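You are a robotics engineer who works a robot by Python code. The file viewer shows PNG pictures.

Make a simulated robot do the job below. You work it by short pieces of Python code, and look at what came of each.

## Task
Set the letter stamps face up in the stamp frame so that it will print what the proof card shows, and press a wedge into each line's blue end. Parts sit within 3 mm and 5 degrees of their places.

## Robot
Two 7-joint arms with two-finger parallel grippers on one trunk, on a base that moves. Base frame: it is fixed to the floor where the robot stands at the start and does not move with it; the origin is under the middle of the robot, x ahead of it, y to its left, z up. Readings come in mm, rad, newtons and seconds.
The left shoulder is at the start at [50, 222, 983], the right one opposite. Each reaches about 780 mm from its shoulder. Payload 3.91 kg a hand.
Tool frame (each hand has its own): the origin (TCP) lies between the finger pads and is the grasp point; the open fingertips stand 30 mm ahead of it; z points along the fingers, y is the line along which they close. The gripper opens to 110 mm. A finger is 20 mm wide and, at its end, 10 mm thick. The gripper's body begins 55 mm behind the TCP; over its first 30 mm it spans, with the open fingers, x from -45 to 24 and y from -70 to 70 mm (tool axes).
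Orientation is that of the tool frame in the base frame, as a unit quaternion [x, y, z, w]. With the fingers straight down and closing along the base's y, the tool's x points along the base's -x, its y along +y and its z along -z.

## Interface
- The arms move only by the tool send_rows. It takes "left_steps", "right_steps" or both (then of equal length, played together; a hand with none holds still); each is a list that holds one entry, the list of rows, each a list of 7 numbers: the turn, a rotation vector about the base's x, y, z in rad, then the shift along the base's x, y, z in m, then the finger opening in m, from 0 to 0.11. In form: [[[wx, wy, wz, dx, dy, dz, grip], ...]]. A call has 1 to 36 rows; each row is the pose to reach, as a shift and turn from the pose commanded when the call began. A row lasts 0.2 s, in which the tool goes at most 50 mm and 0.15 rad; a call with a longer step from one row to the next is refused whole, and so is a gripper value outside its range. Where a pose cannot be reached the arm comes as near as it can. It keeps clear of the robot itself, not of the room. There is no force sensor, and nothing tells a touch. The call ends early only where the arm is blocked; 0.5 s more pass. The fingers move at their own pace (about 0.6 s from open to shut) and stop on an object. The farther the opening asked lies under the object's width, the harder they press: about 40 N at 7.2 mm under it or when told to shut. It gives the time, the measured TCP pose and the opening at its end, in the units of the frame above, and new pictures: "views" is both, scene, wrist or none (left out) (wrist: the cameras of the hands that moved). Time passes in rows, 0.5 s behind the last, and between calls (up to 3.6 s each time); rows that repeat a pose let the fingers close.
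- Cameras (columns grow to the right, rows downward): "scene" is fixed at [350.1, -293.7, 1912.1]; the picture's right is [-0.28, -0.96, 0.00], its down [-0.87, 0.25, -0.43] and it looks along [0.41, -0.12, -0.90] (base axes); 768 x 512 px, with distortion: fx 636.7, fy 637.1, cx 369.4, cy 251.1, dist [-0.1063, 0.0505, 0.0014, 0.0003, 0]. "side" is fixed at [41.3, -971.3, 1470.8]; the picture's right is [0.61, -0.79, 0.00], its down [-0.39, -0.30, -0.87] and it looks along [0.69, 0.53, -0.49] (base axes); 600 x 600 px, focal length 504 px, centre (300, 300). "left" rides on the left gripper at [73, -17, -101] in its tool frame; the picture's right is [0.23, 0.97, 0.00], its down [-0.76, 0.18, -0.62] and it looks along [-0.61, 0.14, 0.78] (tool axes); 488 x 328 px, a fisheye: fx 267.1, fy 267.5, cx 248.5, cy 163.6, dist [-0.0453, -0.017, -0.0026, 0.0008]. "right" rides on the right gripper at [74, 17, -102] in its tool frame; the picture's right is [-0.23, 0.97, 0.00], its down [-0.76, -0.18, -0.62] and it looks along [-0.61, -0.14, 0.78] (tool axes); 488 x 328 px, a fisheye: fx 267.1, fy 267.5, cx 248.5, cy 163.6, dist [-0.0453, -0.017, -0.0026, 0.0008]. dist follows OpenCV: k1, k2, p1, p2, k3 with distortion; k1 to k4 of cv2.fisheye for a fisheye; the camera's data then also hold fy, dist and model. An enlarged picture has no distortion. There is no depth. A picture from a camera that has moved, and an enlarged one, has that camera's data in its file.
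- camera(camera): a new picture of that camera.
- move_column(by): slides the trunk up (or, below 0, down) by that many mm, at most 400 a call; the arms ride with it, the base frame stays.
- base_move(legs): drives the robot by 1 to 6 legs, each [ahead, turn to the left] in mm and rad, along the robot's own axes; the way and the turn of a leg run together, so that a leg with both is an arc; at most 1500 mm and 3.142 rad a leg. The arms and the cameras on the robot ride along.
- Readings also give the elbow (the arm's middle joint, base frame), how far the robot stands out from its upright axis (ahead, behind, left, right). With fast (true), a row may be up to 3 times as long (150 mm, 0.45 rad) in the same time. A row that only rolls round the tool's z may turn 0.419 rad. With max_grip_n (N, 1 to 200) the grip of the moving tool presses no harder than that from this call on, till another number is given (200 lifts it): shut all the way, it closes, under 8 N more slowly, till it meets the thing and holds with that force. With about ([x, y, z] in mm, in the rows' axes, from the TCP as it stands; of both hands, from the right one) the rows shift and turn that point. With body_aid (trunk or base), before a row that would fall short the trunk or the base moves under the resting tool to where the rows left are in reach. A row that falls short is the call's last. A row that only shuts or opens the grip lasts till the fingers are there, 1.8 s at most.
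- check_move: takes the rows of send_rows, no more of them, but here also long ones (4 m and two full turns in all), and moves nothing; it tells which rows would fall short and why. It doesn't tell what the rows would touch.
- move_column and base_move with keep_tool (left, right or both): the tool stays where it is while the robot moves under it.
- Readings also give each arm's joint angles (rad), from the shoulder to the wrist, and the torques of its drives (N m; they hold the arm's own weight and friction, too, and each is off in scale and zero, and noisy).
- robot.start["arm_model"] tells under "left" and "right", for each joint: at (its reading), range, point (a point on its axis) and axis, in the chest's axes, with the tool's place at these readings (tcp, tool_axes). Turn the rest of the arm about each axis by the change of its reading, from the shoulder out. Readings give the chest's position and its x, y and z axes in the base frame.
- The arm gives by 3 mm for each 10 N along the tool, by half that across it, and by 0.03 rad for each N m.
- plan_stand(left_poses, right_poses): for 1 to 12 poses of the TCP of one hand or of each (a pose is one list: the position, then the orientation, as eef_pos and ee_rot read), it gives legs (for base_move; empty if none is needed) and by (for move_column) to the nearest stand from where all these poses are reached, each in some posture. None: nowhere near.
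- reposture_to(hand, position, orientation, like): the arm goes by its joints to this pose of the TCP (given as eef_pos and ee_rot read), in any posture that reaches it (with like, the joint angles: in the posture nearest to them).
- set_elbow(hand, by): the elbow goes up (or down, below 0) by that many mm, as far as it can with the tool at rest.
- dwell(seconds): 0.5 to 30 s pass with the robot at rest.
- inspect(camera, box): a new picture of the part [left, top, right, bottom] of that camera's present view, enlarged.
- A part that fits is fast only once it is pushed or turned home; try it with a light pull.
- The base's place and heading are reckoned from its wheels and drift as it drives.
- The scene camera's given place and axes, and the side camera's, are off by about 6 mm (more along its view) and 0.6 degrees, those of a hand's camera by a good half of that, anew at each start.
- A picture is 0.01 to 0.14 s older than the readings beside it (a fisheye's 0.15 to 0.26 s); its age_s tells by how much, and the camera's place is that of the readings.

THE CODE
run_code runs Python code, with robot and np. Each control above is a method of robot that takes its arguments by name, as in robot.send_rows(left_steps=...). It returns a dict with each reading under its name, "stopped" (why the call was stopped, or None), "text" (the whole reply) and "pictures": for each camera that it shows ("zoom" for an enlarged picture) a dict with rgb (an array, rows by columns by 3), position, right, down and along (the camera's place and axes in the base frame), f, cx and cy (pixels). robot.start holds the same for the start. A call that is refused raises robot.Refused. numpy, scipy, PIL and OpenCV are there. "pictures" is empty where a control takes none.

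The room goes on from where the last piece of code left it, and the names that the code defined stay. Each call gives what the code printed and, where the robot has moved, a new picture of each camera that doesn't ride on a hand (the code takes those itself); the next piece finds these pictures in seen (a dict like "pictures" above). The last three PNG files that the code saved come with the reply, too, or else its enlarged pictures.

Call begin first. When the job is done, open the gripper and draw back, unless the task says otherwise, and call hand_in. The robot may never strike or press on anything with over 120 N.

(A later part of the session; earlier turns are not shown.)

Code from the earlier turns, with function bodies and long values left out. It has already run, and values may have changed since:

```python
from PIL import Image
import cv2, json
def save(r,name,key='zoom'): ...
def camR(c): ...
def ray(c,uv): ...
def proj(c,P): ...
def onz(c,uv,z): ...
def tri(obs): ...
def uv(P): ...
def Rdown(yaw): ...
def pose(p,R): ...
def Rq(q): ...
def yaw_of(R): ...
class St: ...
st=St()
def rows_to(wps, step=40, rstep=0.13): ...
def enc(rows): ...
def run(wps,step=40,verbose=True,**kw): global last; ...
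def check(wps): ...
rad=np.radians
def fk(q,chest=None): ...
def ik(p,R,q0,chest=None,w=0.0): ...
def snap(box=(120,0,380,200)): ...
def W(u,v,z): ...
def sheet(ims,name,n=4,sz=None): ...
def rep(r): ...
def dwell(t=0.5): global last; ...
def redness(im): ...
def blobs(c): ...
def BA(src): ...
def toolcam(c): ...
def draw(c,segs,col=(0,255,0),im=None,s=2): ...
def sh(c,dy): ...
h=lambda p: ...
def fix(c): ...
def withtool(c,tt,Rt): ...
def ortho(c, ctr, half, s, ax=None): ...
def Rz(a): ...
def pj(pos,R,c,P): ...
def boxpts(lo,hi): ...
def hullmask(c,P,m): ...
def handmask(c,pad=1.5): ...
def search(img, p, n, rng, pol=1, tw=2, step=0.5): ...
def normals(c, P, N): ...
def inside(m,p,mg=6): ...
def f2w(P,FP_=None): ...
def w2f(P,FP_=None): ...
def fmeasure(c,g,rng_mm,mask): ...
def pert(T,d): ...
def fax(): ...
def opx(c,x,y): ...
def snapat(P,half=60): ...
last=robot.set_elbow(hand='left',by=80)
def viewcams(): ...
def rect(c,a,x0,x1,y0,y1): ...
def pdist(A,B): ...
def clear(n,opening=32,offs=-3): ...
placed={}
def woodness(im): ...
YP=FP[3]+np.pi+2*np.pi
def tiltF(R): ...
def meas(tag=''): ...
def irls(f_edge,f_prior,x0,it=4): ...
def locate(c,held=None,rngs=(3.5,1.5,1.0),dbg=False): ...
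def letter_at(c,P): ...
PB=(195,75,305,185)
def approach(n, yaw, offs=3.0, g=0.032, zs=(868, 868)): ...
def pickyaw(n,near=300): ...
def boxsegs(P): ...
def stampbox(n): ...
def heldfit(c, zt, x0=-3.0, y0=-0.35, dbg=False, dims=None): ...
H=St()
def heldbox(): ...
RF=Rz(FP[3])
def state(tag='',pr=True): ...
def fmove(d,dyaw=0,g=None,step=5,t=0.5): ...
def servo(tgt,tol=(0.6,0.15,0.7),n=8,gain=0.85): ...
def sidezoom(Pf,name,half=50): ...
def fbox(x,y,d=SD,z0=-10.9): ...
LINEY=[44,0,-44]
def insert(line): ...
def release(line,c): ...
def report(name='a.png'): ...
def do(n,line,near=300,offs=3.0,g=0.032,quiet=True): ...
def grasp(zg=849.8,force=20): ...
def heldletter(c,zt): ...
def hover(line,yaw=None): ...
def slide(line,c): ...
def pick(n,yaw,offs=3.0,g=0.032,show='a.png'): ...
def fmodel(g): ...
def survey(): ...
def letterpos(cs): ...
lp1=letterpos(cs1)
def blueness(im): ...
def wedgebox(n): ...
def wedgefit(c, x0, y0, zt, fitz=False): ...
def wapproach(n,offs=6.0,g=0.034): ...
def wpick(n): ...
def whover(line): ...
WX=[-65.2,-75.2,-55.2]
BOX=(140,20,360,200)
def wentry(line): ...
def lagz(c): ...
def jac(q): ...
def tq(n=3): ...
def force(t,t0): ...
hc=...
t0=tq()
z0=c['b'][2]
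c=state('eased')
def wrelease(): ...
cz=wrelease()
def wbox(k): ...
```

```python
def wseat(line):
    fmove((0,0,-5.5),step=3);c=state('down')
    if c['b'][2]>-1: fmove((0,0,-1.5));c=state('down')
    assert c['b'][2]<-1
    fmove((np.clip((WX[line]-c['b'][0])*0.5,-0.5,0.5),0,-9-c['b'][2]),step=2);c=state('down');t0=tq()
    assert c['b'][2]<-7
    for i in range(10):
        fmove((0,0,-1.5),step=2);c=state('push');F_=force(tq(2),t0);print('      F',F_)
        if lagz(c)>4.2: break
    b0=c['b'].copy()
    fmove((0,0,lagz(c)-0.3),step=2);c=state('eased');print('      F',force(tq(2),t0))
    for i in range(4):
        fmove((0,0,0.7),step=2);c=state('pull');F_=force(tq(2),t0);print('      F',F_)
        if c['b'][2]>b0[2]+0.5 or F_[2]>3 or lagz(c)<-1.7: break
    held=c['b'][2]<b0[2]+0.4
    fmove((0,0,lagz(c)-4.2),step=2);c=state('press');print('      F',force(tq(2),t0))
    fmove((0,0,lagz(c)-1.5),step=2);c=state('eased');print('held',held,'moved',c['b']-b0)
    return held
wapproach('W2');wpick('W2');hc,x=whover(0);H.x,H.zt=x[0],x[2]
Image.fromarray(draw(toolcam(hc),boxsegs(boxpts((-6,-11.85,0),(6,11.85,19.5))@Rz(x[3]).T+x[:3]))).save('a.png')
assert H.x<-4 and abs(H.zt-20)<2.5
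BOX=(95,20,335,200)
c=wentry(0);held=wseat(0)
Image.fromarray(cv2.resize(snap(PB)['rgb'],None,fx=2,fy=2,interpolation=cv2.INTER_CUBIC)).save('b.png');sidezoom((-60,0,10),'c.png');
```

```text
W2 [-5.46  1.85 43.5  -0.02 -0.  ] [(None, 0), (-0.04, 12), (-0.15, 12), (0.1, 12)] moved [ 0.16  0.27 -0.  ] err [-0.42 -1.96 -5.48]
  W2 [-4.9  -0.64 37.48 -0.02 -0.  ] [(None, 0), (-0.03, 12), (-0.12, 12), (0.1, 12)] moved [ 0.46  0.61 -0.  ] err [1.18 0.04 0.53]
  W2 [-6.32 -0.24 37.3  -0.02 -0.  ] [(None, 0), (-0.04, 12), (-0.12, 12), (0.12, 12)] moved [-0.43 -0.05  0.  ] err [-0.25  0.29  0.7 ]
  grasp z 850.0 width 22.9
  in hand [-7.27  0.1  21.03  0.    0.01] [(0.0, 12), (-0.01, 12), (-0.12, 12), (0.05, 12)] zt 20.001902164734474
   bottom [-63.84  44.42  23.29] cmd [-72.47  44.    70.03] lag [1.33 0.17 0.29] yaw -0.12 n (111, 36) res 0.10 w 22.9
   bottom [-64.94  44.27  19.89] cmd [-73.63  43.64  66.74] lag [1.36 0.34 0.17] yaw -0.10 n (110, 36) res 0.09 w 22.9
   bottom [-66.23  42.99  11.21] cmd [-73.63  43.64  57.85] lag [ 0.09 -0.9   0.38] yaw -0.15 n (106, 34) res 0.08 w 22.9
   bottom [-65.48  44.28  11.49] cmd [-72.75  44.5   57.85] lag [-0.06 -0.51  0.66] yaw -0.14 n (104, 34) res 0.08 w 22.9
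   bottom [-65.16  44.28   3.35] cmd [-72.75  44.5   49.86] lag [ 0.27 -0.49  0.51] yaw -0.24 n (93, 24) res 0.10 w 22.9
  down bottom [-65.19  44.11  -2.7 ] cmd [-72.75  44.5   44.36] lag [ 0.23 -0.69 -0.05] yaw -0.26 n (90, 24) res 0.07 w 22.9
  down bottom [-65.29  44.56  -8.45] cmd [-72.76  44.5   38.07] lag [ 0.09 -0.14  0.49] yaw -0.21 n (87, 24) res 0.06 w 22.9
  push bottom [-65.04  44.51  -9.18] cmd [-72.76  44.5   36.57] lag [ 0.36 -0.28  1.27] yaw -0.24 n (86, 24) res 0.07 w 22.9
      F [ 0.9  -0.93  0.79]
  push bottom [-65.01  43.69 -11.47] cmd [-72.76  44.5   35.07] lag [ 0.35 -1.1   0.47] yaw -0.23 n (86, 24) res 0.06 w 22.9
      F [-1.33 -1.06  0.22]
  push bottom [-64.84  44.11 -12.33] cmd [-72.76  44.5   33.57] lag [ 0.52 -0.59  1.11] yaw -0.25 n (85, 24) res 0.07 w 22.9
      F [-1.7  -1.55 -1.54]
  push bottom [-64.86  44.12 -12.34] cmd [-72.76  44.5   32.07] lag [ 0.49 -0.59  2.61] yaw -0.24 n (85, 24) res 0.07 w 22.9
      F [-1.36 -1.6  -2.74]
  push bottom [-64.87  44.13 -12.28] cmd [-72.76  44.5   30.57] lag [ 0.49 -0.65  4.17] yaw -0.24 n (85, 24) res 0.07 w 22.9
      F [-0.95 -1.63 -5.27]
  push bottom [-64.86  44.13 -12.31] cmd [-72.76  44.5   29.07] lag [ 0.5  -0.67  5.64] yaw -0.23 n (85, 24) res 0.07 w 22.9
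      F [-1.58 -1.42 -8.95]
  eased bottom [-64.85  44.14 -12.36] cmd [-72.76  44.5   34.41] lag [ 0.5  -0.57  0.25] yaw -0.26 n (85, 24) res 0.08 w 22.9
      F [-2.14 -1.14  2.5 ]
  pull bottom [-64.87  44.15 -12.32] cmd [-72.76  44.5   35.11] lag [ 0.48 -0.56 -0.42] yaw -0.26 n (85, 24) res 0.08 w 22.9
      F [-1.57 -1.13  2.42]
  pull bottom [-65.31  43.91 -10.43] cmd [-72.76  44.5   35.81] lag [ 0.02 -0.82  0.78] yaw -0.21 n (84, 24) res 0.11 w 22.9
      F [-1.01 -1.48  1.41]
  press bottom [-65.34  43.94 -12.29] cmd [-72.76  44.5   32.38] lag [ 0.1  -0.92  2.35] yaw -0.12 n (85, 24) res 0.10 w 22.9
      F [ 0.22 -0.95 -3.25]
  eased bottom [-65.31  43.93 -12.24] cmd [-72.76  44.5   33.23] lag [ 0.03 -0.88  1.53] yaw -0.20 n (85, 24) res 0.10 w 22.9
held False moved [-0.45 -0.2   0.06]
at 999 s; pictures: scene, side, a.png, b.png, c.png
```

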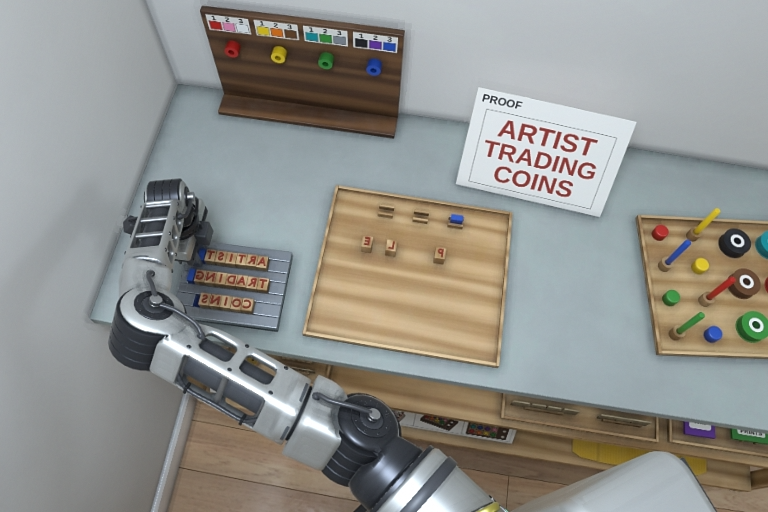

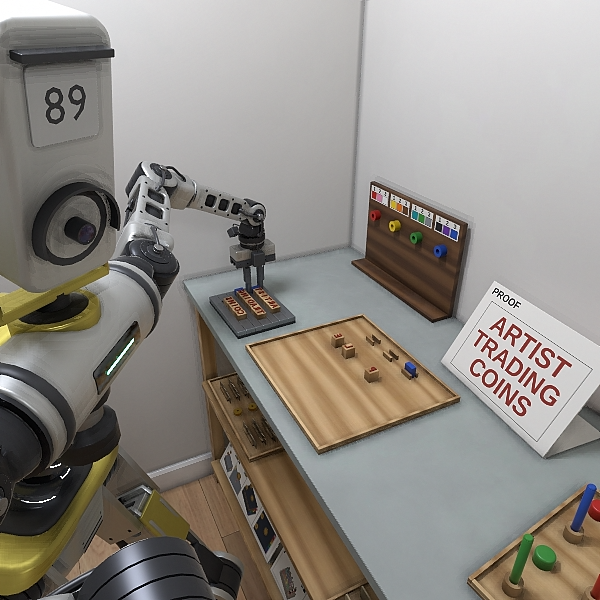

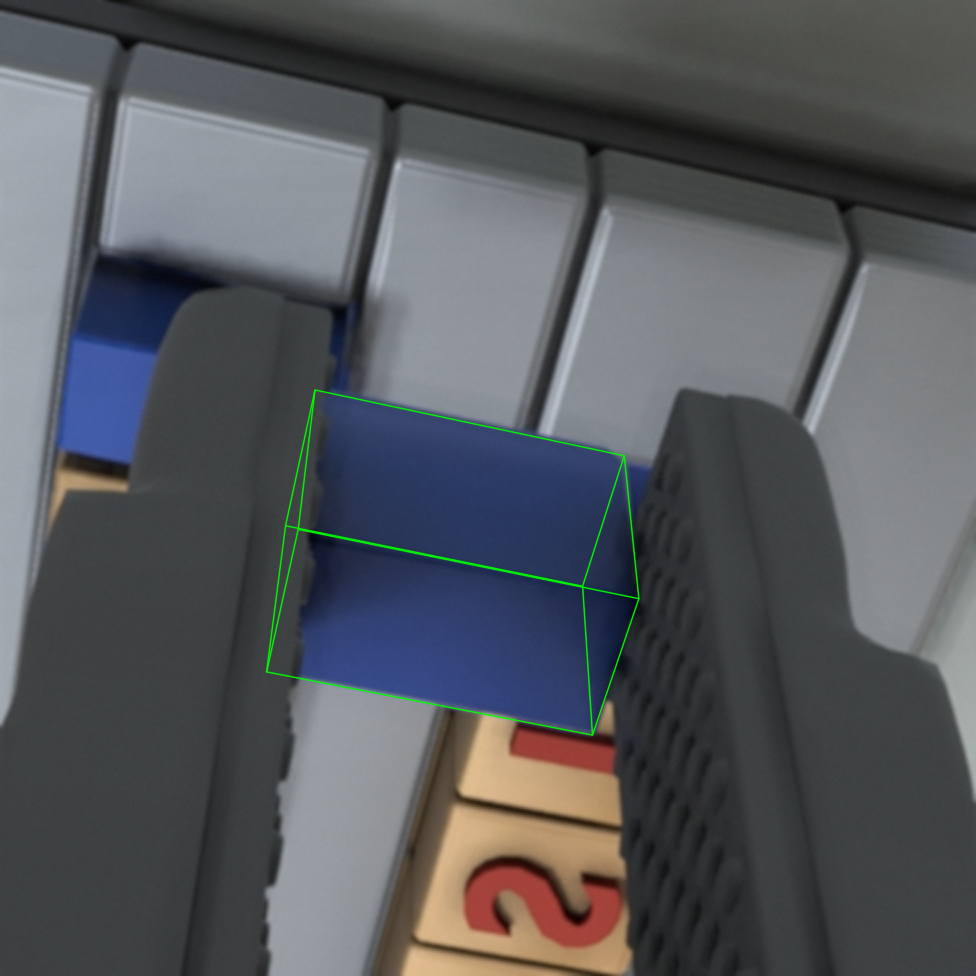

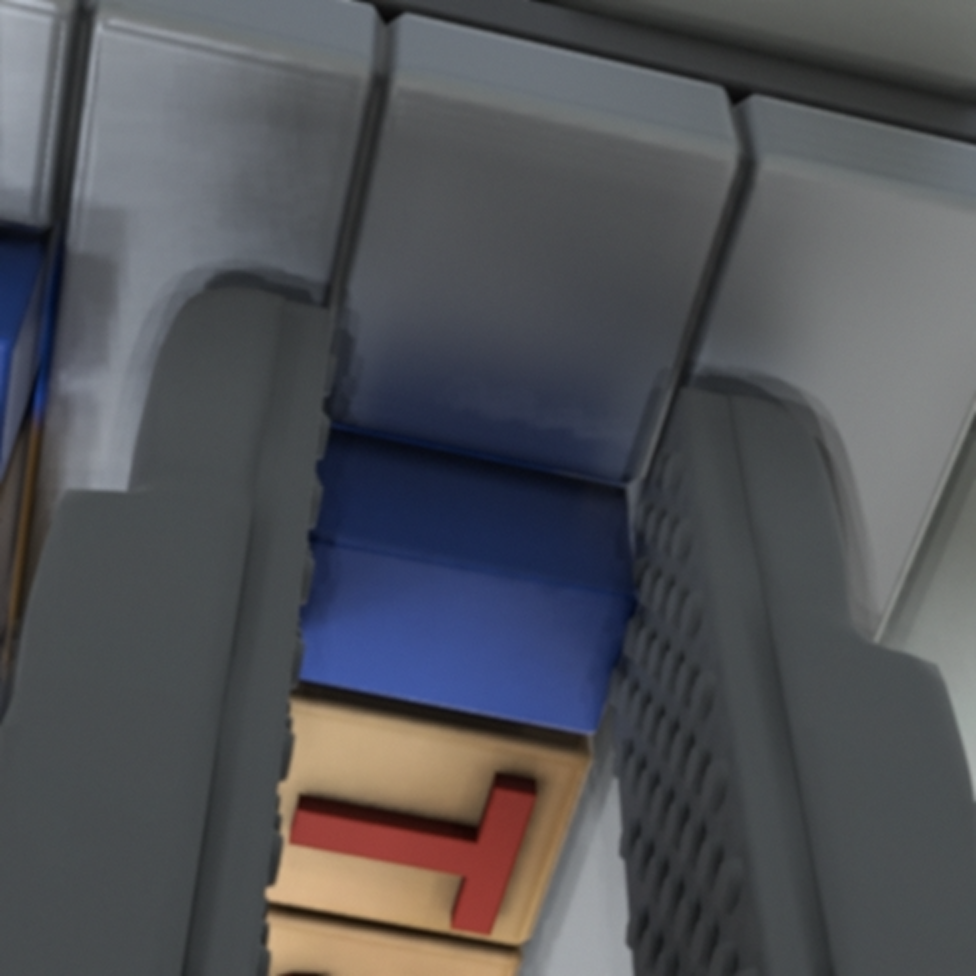

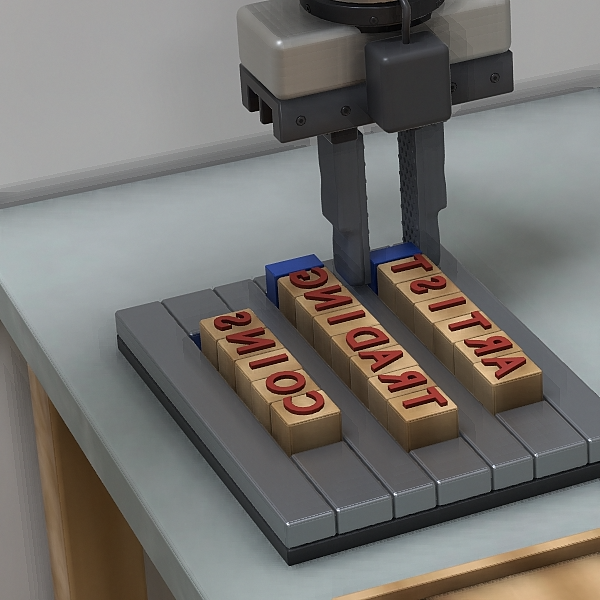

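```python
def wseat(line):
    fmove((0,0,-5.5),step=3);c=state('down')
    if c['b'][2]>-1: fmove((0,0,-1.5));c=state('down')
    assert c['b'][2]<-1
    fmove((np.clip((WX[line]-c['b'][0])*0.5,-0.5,0.5),0,-9-c['b'][2]),step=2);c=state('down');t0=tq()
    assert c['b'][2]<-7
    for i in range(12):
        fmove((0,0,-1.5),step=2);c=state('push');F_=force(tq(2),t0);print('      F',F_)
        if lagz(c)>5.5: break
    b0=c['b'].copy()
    fmove((0,0,lagz(c)-2.0),step=2);c=state('eased');print('      F',force(tq(2),t0));dev=[c['b']-b0]
    for d in [(1.2,0,0),(-2.4,0,0),(1.2,0,0)]:
        fmove(d,step=2);c=state('side');print('      F',force(tq(2),t0));dev.append(c['b']-b0)
    fmove((0,0,-3),step=2);c=state('press');dev.append(c['b']-b0)
    fmove((0,0,2.7),step=2);c=state('eased');dev.append(c['b']-b0)
    print('largest give',np.abs(dev).max(0));return np.abs(dev).max()<0.17
fmove((0,0,16.5),step=3);c=state('out')
c,ok=servo((WX[0],44,3),tol=(0.6,0.3,1.2),n=10)
held=wseat(0);print(held)
```

```text
out bottom [-66.23  43.84   3.13] cmd [-72.76  44.5   49.73] lag [-0.81 -0.94  0.42] yaw -0.21 n (90, 24) res 0.07 w 22.9
   bottom [-66.22  43.84   3.13] cmd [-72.76  44.5   49.73] lag [-0.8  -0.94  0.42] yaw -0.21 n (90, 24) res 0.06 w 22.9
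   bottom [-65.01  43.96   2.83] cmd [-71.89  44.5   49.73] lag [-0.48 -0.8   0.12] yaw -0.25 n (91, 24) res 0.07 w 22.9
  down bottom [-64.89  44.09  -1.25] cmd [-71.89  44.5   44.23] lag [-0.34 -0.69  1.53] yaw -0.21 n (92, 24) res 0.06 w 22.9
  down bottom [-64.51  43.74 -10.05] cmd [-72.05  44.5   36.49] lag [ 0.23 -1.02  0.49] yaw -0.27 n (87, 24) res 0.07 w 22.9
  push bottom [-64.83  44.52 -11.53] cmd [-72.05  44.5   34.99] lag [-0.09 -0.2   0.51] yaw -0.22 n (87, 24) res 0.06 w 22.9
      F [-0.17  0.83 -0.55]
  push bottom [-65.09  44.27 -11.92] cmd [-72.05  44.5   33.49] lag [-0.4  -0.5   1.61] yaw -0.23 n (84, 24) res 0.13 w 22.9
      F [ 1.15 -1.93 -2.96]
  push bottom [-65.11  44.28 -11.92] cmd [-72.05  44.5   31.99] lag [-0.43 -0.48  3.11] yaw -0.23 n (85, 24) res 0.13 w 22.9
      F [ 0.62 -0.35 -4.55]
  push bottom [-65.08  44.26 -11.96] cmd [-72.05  44.5   30.49] lag [-0.37 -0.5   4.57] yaw -0.22 n (85, 24) res 0.13 w 22.9
      F [ 1.9  -0.65 -6.77]
  push bottom [-64.81  44.1  -12.41] cmd [-72.05  44.5   28.99] lag [-0.09 -0.79  5.62] yaw -0.17 n (86, 24) res 0.07 w 22.9
      F [ 2.95 -2.99 -9.82]
  eased bottom [-65.06  44.24 -12.11] cmd [-72.05  44.5   32.61] lag [-0.35 -0.55  2.3 ] yaw -0.17 n (84, 24) res 0.09 w 22.9
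      F [ 0.11 -0.06 -4.24]
  side bottom [-64.84  44.13 -12.41] cmd [-70.85  44.5   32.61] lag [-1.22 -0.63  2.02] yaw -0.22 n (85, 24) res 0.07 w 22.9
      F [ 4.08 -1.   -3.22]
  side bottom [-64.87  44.15 -12.39] cmd [-73.25  44.5   32.61] lag [ 0.99 -0.62  2.01] yaw -0.21 n (86, 24) res 0.08 w 22.9
      F [-2.05  0.51 -6.74]
  side bottom [-64.88  44.15 -12.34] cmd [-72.05  44.5   32.61] lag [-0.18 -0.72  2.07] yaw -0.19 n (86, 24) res 0.08 w 22.9
      F [ 0.87 -1.98 -4.65]
  press bottom [-64.78  44.13 -12.4 ] cmd [-72.05  44.5   29.61] lag [-0.07 -0.71  5.01] yaw -0.22 n (85, 24) res 0.07 w 22.9
  eased bottom [-64.79  44.13 -12.47] cmd [-72.05  44.5   32.31] lag [-0.11 -0.64  2.23] yaw -0.24 n (86, 24) res 0.08 w 22.9
largest give [0.25 0.14 0.3 ]
False
at 1026 s; pictures: scene, side, 2007_zoom.png, 2012_zoom.png, 2015_zoom.png
```

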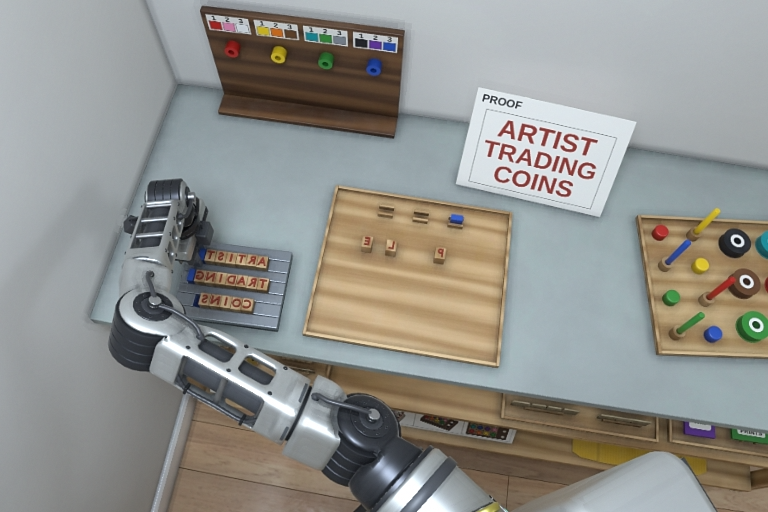

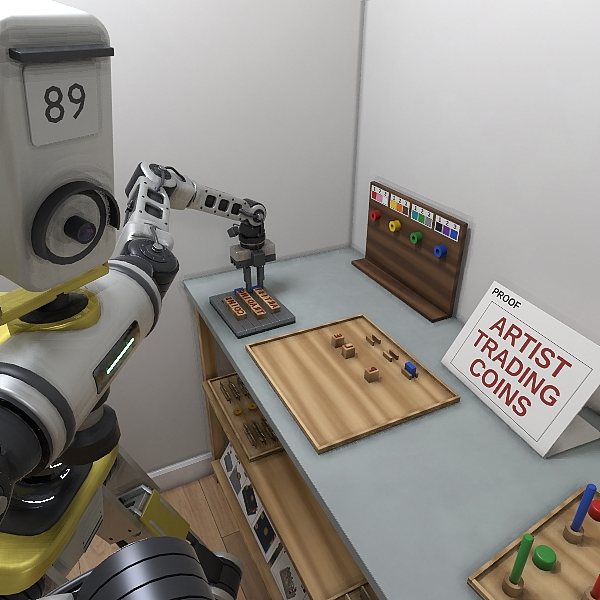

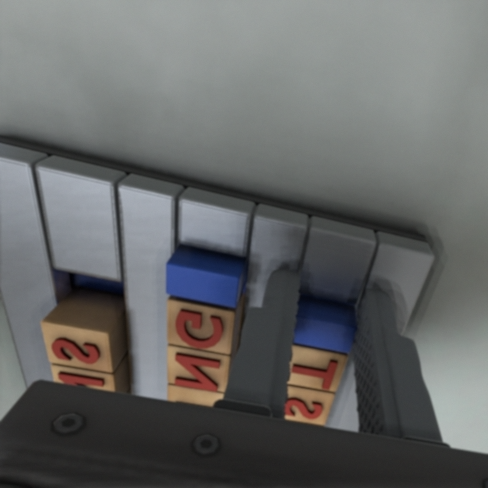

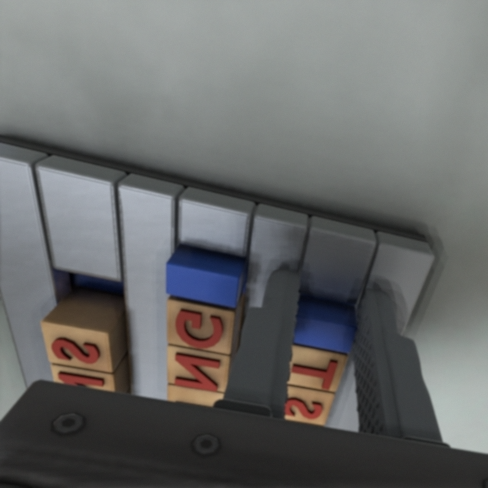

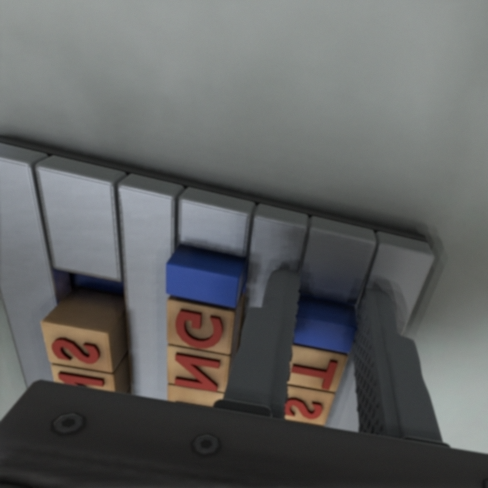

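```python
fmove((0,0,0.5),step=2);c=state('eased')
cz=wrelease();Image.fromarray(draw(cz,boxsegs(wbox(0))+boxsegs(wbox(1)))).save('a.png')
wapproach('W3');wpick('W3');hc,x=whover(2);H.x,H.zt=x[0],x[2]
Image.fromarray(draw(toolcam(hc),boxsegs(boxpts((-6,-11.85,0),(6,11.85,19.5))@Rz(x[3]).T+x[:3]))).save('b.png')
assert H.x<-4 and abs(H.zt-20)<2.5
BOX=(170,20,400,200)
c=wentry(2);held=wseat(2);print(held)
sidezoom((-60,0,10),'c.png');
```

```text
eased bottom [-64.79  44.14 -12.48] cmd [-72.05  44.5   32.81] lag [-0.11 -0.64  1.73] yaw -0.24 n (86, 24) res 0.07 w 22.9
  open bottom [-64.78  44.18 -13.4 ] cmd [-72.05  44.5   32.81] lag [-0.09 -0.61  0.81] yaw -0.24 n (87, 24) res 0.07 w 31.0
  W3 [-2.34 -1.09 40.87 -0.02 -0.  ] [(None, 0), (-0.03, 12), (-0.09, 12), (0.08, 12)] moved [ 1.56 -0.83  0.01] err [ 3.95 -0.6  -2.88]
  W3 [-6.09 -0.19 38.42 -0.02 -0.  ] [(None, 0), (-0.03, 12), (-0.07, 12), (0.07, 12)] moved [ 2.05 -1.21  0.01] err [ 0.17  0.19 -0.46]
  grasp z 849.0 width 22.9
  in hand [-7.89  0.1  20.31 -0.    0.  ] [(0.01, 10), (-0.0, 12), (-0.05, 12), (0.02, 12)] zt 18.98458625517401
   bottom [-55.87 -44.82  22.89] cmd [-63.09 -44.    69.31] lag [-0.73 -1.16 -0.12] yaw 0.05 n (105, 36) res 0.15 w 22.9
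   bottom [-56.33 -44.02  21.42] cmd [-62.52 -43.3   66.85] lag [-1.71 -1.11  0.87] yaw 0.03 n (104, 36) res 0.19 w 22.9
   bottom [-54.19 -43.77  19.53] cmd [-61.56 -43.3   65.65] lag [-0.53 -0.83  0.19] yaw 0.08 n (105, 36) res 0.16 w 22.9
   bottom [-55.11 -43.64  19.68] cmd [-62.42 -43.3   65.65] lag [-0.64 -0.75  0.32] yaw 0.01 n (104, 36) res 0.14 w 22.9
   bottom [-54.3  -43.96  10.52] cmd [-62.42 -43.3   56.97] lag [ 0.19 -1.04 -0.16] yaw 0.07 n (100, 34) res 0.15 w 22.9
   bottom [-55.42 -44.11  10.41] cmd [-63.18 -43.3   56.97] lag [-0.14 -1.19 -0.26] yaw 0.05 n (100, 34) res 0.15 w 22.9
   bottom [-55.64 -43.76   3.17] cmd [-63.18 -43.3   50.06] lag [-0.36 -0.9  -0.59] yaw 0.17 n (88, 24) res 0.09 w 22.9
  down bottom [-56.04 -43.53  -1.53] cmd [-63.18 -43.3   44.56] lag [-0.75 -0.5   0.21] yaw 0.16 n (86, 24) res 0.14 w 22.9
  down bottom [-54.83 -43.52  -8.96] cmd [-62.76 -43.3   37.09] lag [ 0.01 -0.53  0.25] yaw 0.18 n (84, 24) res 0.10 w 22.9
  push bottom [-54.76 -43.67  -9.95] cmd [-62.76 -43.3   35.59] lag [ 0.13 -0.8   0.76] yaw 0.23 n (85, 24) res 0.11 w 22.9
      F [ 0.03 -0.62 -0.8 ]
  push bottom [-54.91 -43.61 -11.87] cmd [-62.76 -43.3   34.09] lag [-0.07 -0.64  0.34] yaw 0.22 n (84, 24) res 0.12 w 22.9
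      F [ 0.15  0.54 -0.24]
  push bottom [-54.89 -43.62 -12.1 ] cmd [-62.76 -43.3   32.59] lag [-0.04 -0.66  1.61] yaw 0.22 n (84, 24) res 0.12 w 22.9
      F [ 0.8  -0.16 -2.52]
  push bottom [-54.82 -44.04 -12.02] cmd [-62.76 -43.3   31.09] lag [ 0.07 -1.04  3.19] yaw 0.16 n (84, 24) res 0.12 w 22.9
      F [-0.2   0.89 -5.93]
  push bottom [-54.8  -44.05 -11.97] cmd [-62.76 -43.3   29.59] lag [ 0.03 -1.01  4.73] yaw 0.17 n (84, 24) res 0.12 w 22.9
      F [-0.58  2.4  -9.6 ]
  push bottom [-54.82 -44.   -12.26] cmd [-62.76 -43.3   28.09] lag [ 0.06 -1.09  5.96] yaw 0.11 n (84, 24) res 0.13 w 22.9
      F [  0.     0.18 -13.94]
  eased bottom [-54.81 -43.98 -12.28] cmd [-62.76 -43.3   32.05] lag [ 0.07 -1.06  1.98] yaw 0.11 n (84, 24) res 0.13 w 22.9
      F [ 0.4   0.15 -6.27]
  side bottom [-54.81 -43.99 -12.26] cmd [-61.56 -43.3   32.05] lag [-1.1  -1.07  2.01] yaw 0.11 n (84, 24) res 0.13 w 22.9
      F [ 1.93 -0.26 -5.9 ]
  side bottom [-54.81 -43.98 -12.29] cmd [-63.96 -43.3   32.05] lag [ 1.25 -1.05  1.96] yaw 0.10 n (84, 24) res 0.13 w 22.9
      F [-1.78  0.25 -6.18]
  side bottom [-54.84 -44.04 -12.16] cmd [-62.76 -43.3   32.05] lag [ 0.08 -1.17  2.11] yaw 0.14 n (84, 24) res 0.12 w 22.9
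      F [ 0.65 -2.04 -5.94]
  press bottom [-54.84 -44.03 -12.17] cmd [-62.76 -43.3   29.05] lag [ 0.07 -1.15  5.09] yaw 0.14 n (84, 24) res 0.12 w 22.9
  eased bottom [-54.83 -44.04 -12.09] cmd [-62.76 -43.3   31.75] lag [ 0.06 -1.1   2.47] yaw 0.14 n (84, 24) res 0.14 w 22.9
largest give [0.02 0.04 0.17]
False
at 1082 s; pictures: scene, side, a.png, b.png, c.png
```

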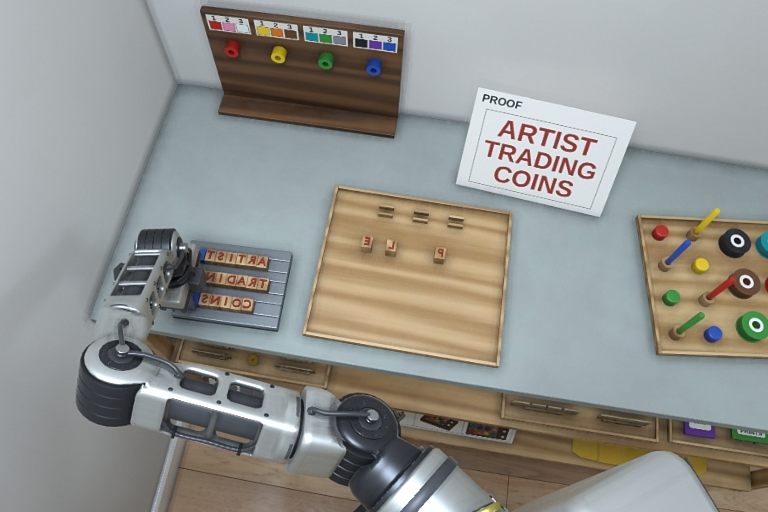

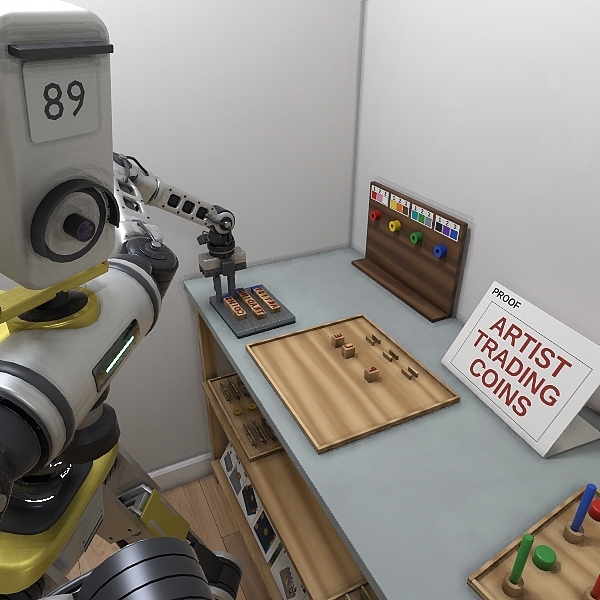

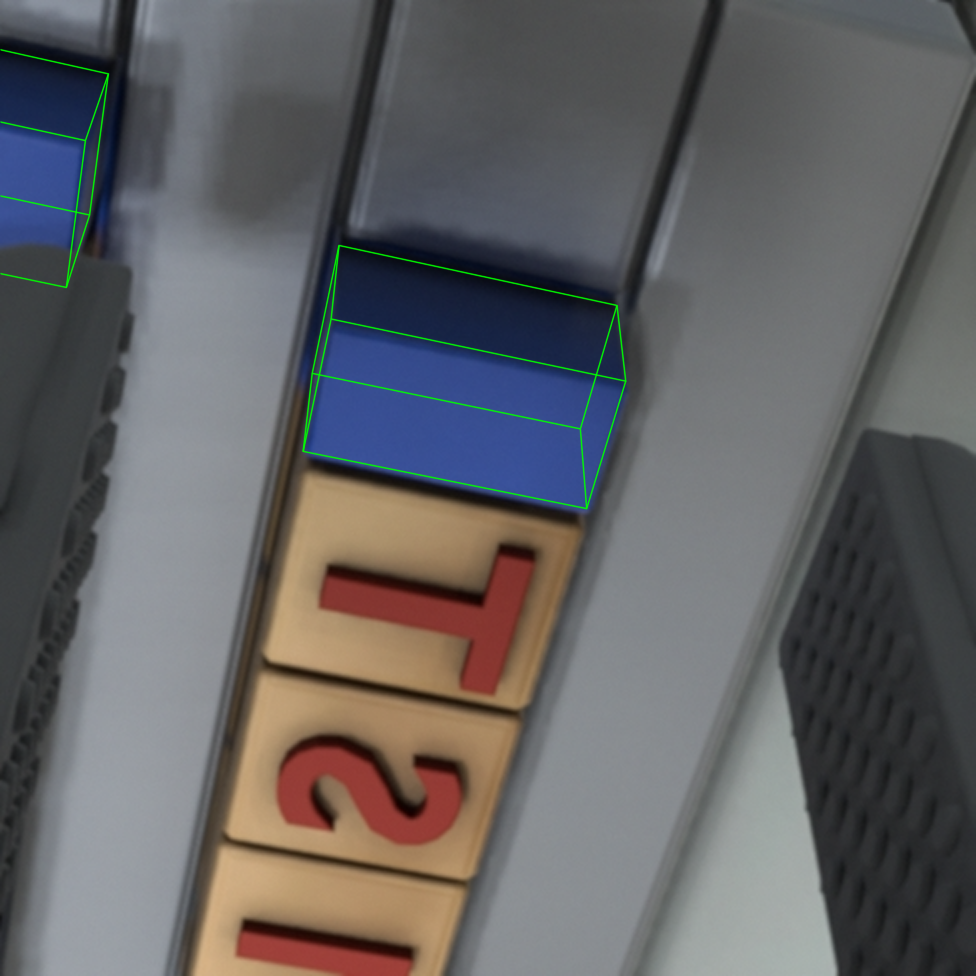

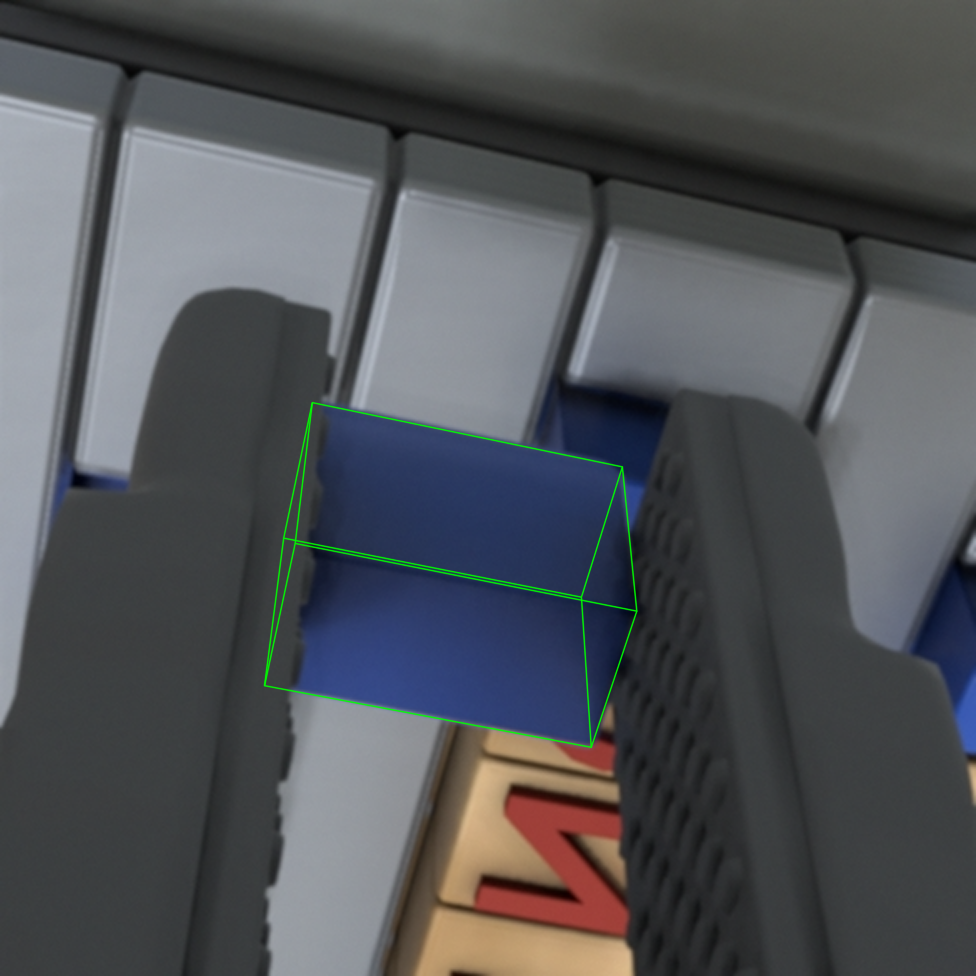

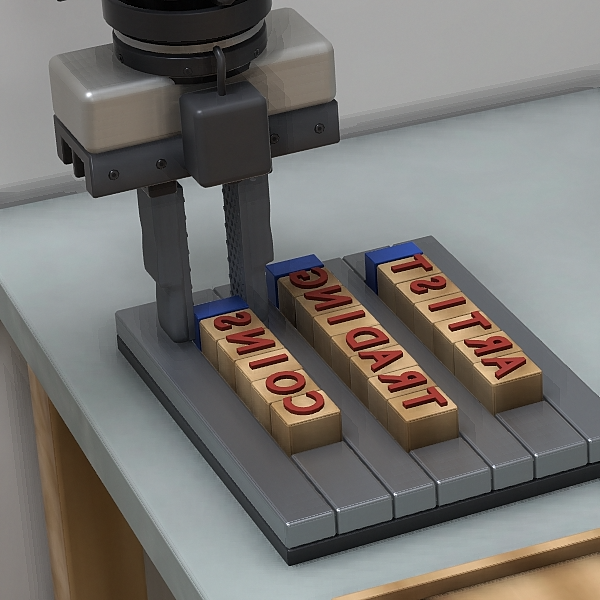

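```python
fmove((0,0,1.0),step=2);c=state('eased')
cz=wrelease()
for k in range(3): placed['W%d'%k]=(WX[k]+3,LINEY[k])
cs2=survey();lp2=letterpos(cs2)
print('largest change of a letter since before wedging',max(np.linalg.norm(lp2[n]-lp1[n]) for n in lp1 if n in lp2))
run([(f2w((-15,10,125)),YP-np.pi,0.11)],verbose=False);dwell(0.8)
cF=fix(snap((150,0,350,170)))
im=ortho(cF,f2w((0,0,15)),(110,85),5,fax());Image.fromarray(im).save('a.png')
im0=ortho(cs2[0],f2w((-45,0,13.8)),(50,70),8,fax())
for k in range(3):
    x0,x1=(WX[k]+0.35-6+95)*8,(WX[k]+0.35+6+95)*8;cv2.rectangle(im0,(int(x0),int((70-LINEY[k]-11.85)*8)),(int(x1),int((70-LINEY[k]+11.85)*8)),(0,255,0),1)
Image.fromarray(im0).save('b.png')
sidezoom((0,0,0),'c.png');
```

```text
eased bottom [-54.82 -44.03 -12.1 ] cmd [-62.76 -43.3   32.75] lag [ 0.07 -1.09  1.46] yaw 0.13 n (84, 24) res 0.13 w 22.9
  open bottom [-54.61 -43.89 -13.13] cmd [-62.76 -43.3   32.75] lag [ 0.21 -0.94  0.41] yaw 0.18 n (85, 24) res 0.10 w 31.0
(86, 0) 0.038200987366174284 [-0.01  0.01  0.17  0.52 -0.22 -0.31]
(42, 0) 0.0286318301799395 [ 0.    0.01 -0.01 -0.53  0.22 -0.05]
(76, 0) 0.02483368591608736 [-0.01  0.01 -0.09 -0.28  0.12 -0.05]
(27, 0) 0.09238716587064116 [-0.01 -0.01  0.03  0.35 -0.15 -0.21]
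A1 3 [-0.63 -1.5  17.63] 0.49
R2 4 [ 1.5   0.51 17.33] 0.45
T1 4 [-0.14  2.41 17.23] 0.47
I2 4 [-0.07 -0.25 17.05] 0.51
S1 3 [ 0.07 -0.02 17.22] 0.47
T2 3 [-0.12  2.6  17.26] 0.39
T3 3 [-0.82  2.06 17.4 ] 0.59
R1 4 [ 1.48  0.2  17.3 ] 0.49
A2 4 [-0.2  -0.48 17.23] 0.54
D 4 [ 0.93 -0.01 17.35] 0.49
I3 4 [ 0.06  0.39 17.13] 0.53
N1 4 [ 0.26  0.41 17.21] 0.57
G 3 [ 0.01  0.09 17.34] 0.46
C 3 [-0.4   0.41 17.86] 0.49
O 4 [-0.34  0.19 17.48] 0.56
I1 4 [-0.32  0.69 17.24] 0.56
N2 4 [-0.14  0.57 17.27] 0.55
S2 3 [-0.02  0.39 17.16] 0.41
largest change of a letter since before wedging 1.1208948523399993
at 1100 s; pictures: scene, side, a.png, b.png, c.png
```

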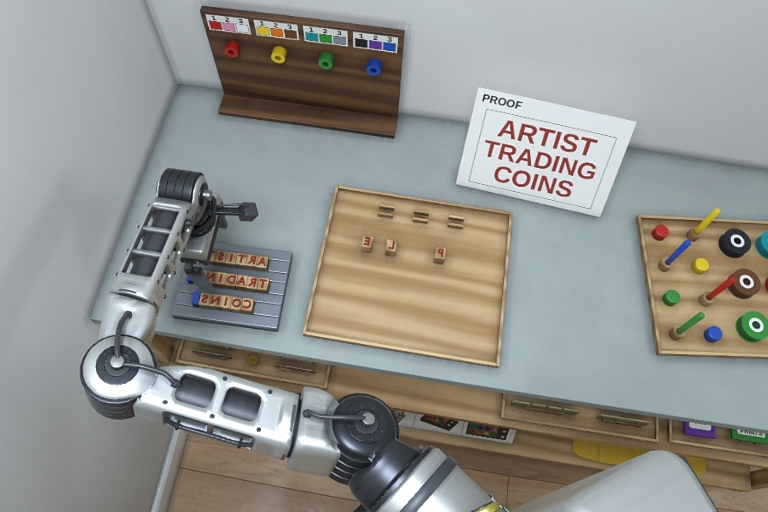

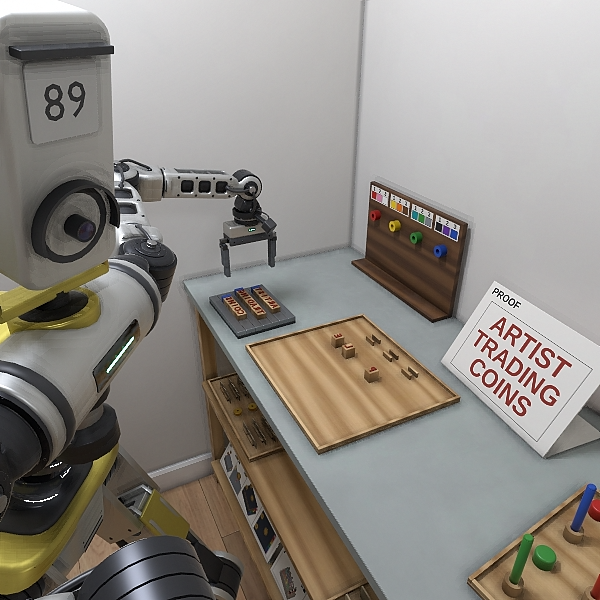

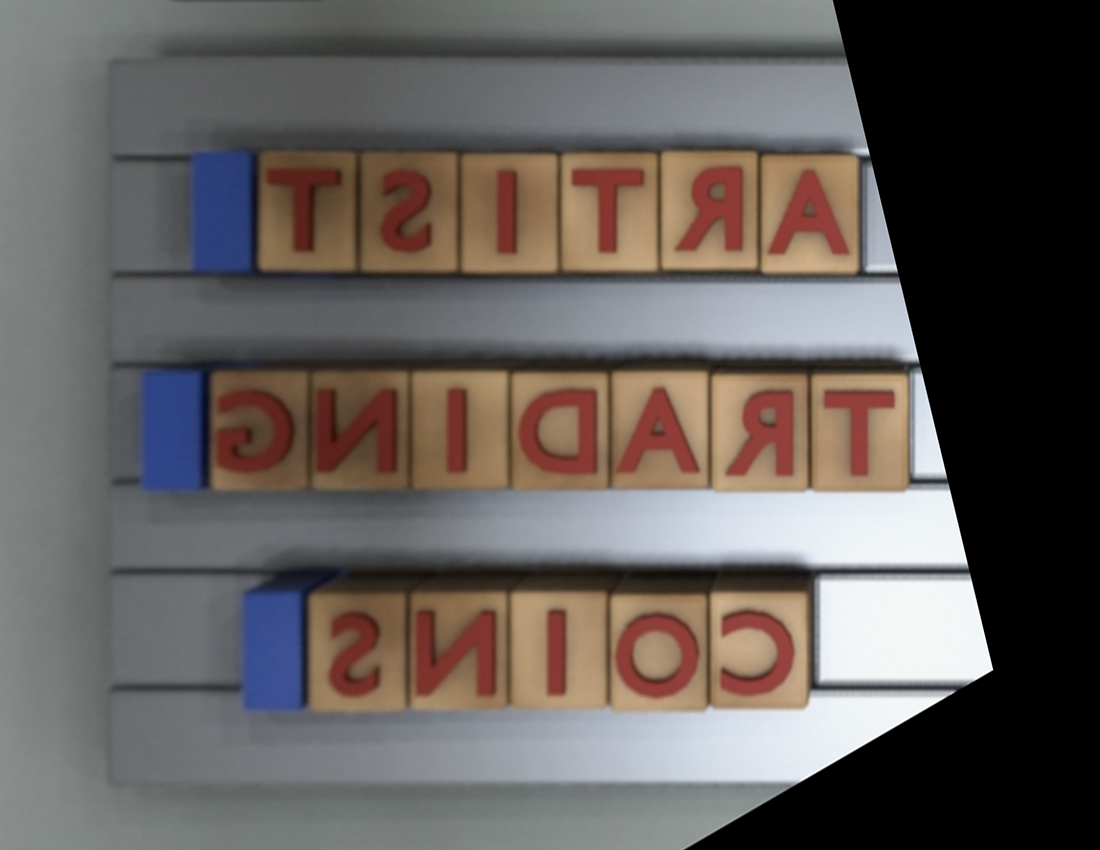

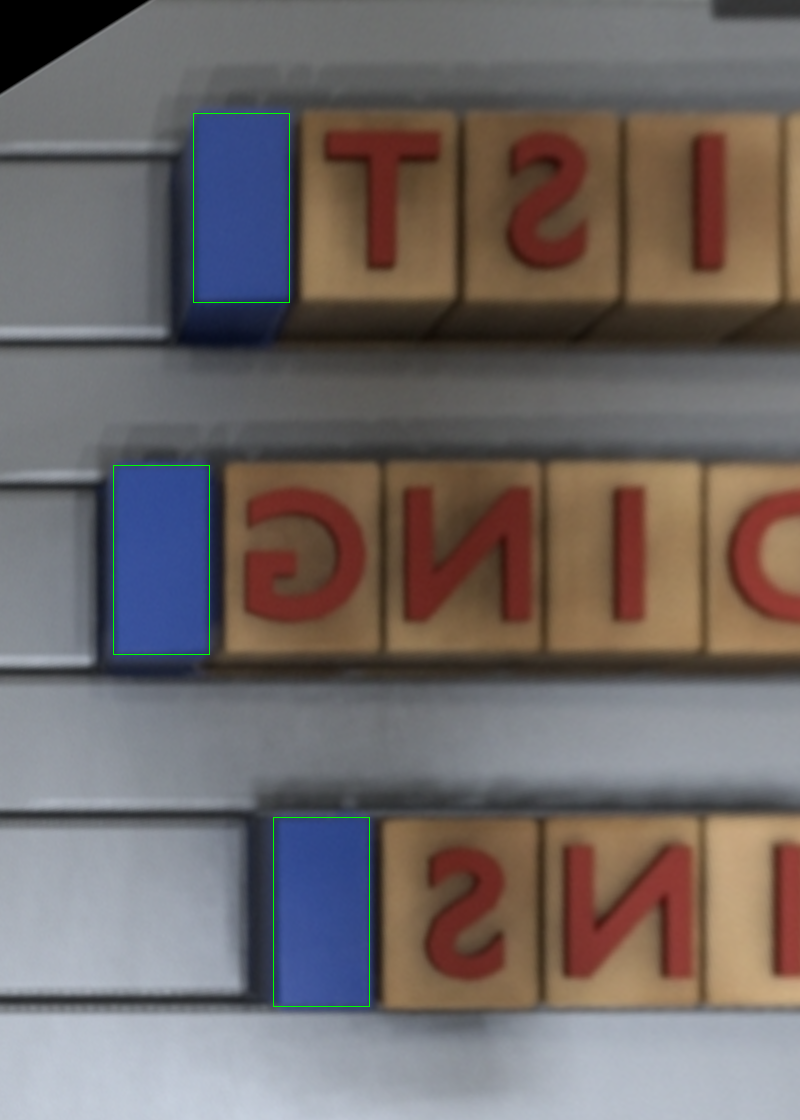

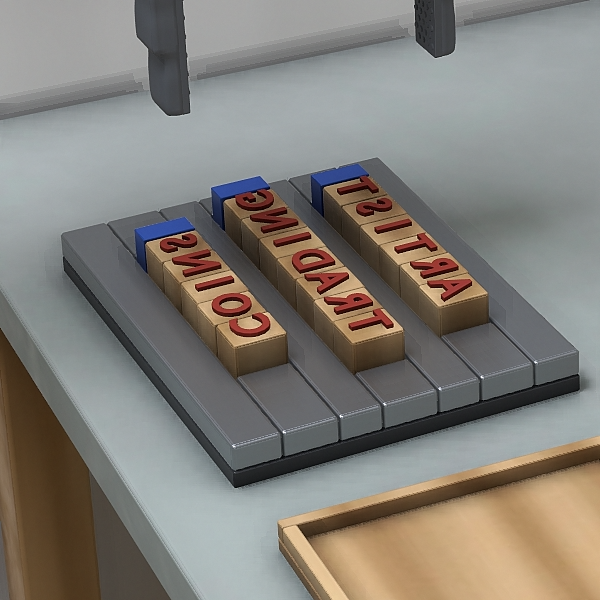

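```python
run([(st.p+[0,0,60],st.yaw,0.11,20),(W(850,-50,1030),rad(220),0.11),(W(790,-330,1080),rad(170),0.11)]);dwell(1.0)
z=robot.inspect(camera='scene',box=[160,225,310,345])['pictures']['zoom']['rgb']
card=robot.start['pictures']['scene']['rgb'][75:235,430:670]
Image.fromarray(np.hstack([z[:,::-1],cv2.resize(card,(768,512),interpolation=cv2.INTER_CUBIC)])).save('a.png')
now=robot.camera(camera='scene')['pictures']['scene']['rgb'];s0=robot.start['pictures']['scene']['rgb']
Image.fromarray(np.clip(np.abs(now.astype(int)-s0)*3,0,255).astype(np.uint8)).save('b.png')
print(last['left_width'],last['right_width'])
```

```text
cmd [ 569.86 -638.95 1080.  ] yaw 170.0 err [ 0.04  0.45 -2.3 ] rot(deg) [ 0.22 -0.13 -0.21] w 110.2 q [1.951, 0.663, -1.475, 1.871, -1.178, 1.794, -1.023]
110.2 109.9
at 1106 s; pictures: scene, side, a.png, b.png
```

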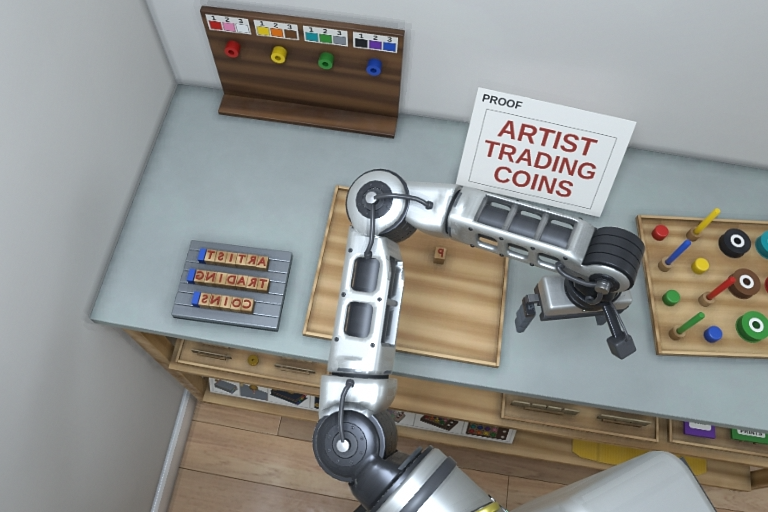

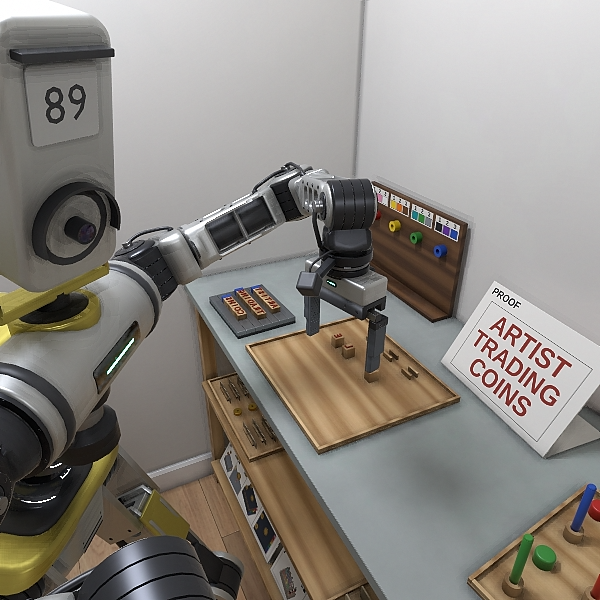

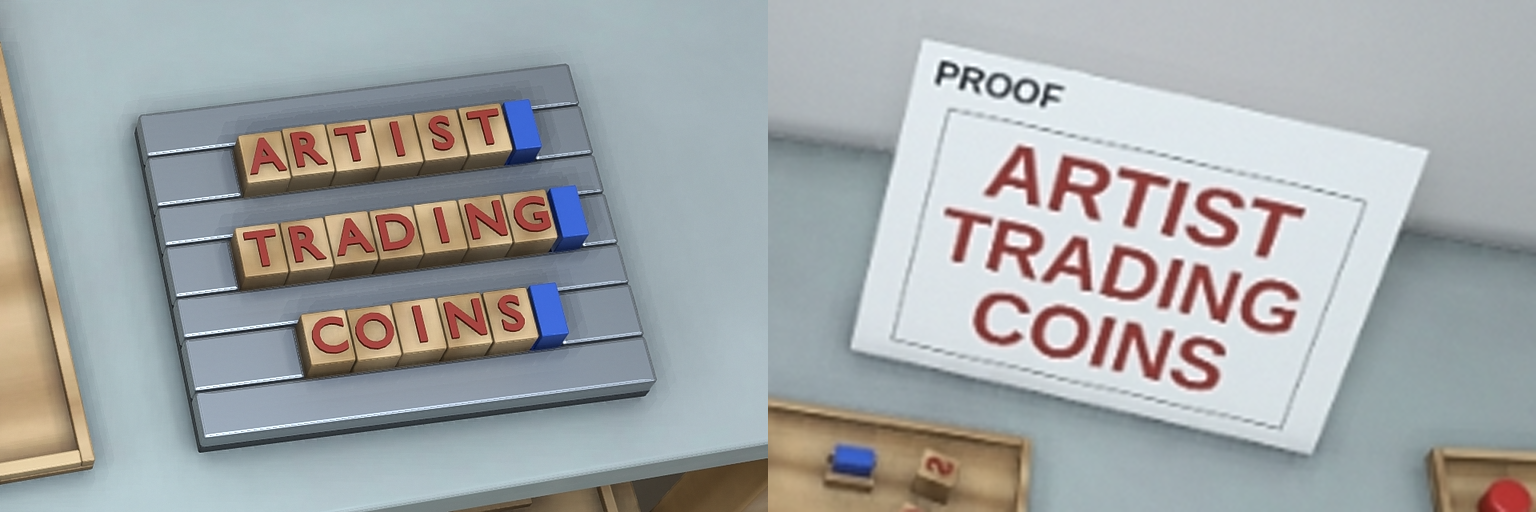

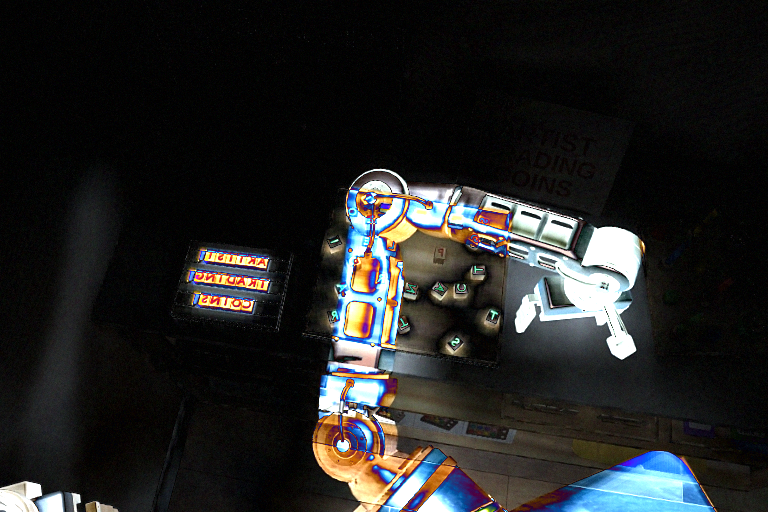

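Request:
hand_in()

```text
Handed in.
```

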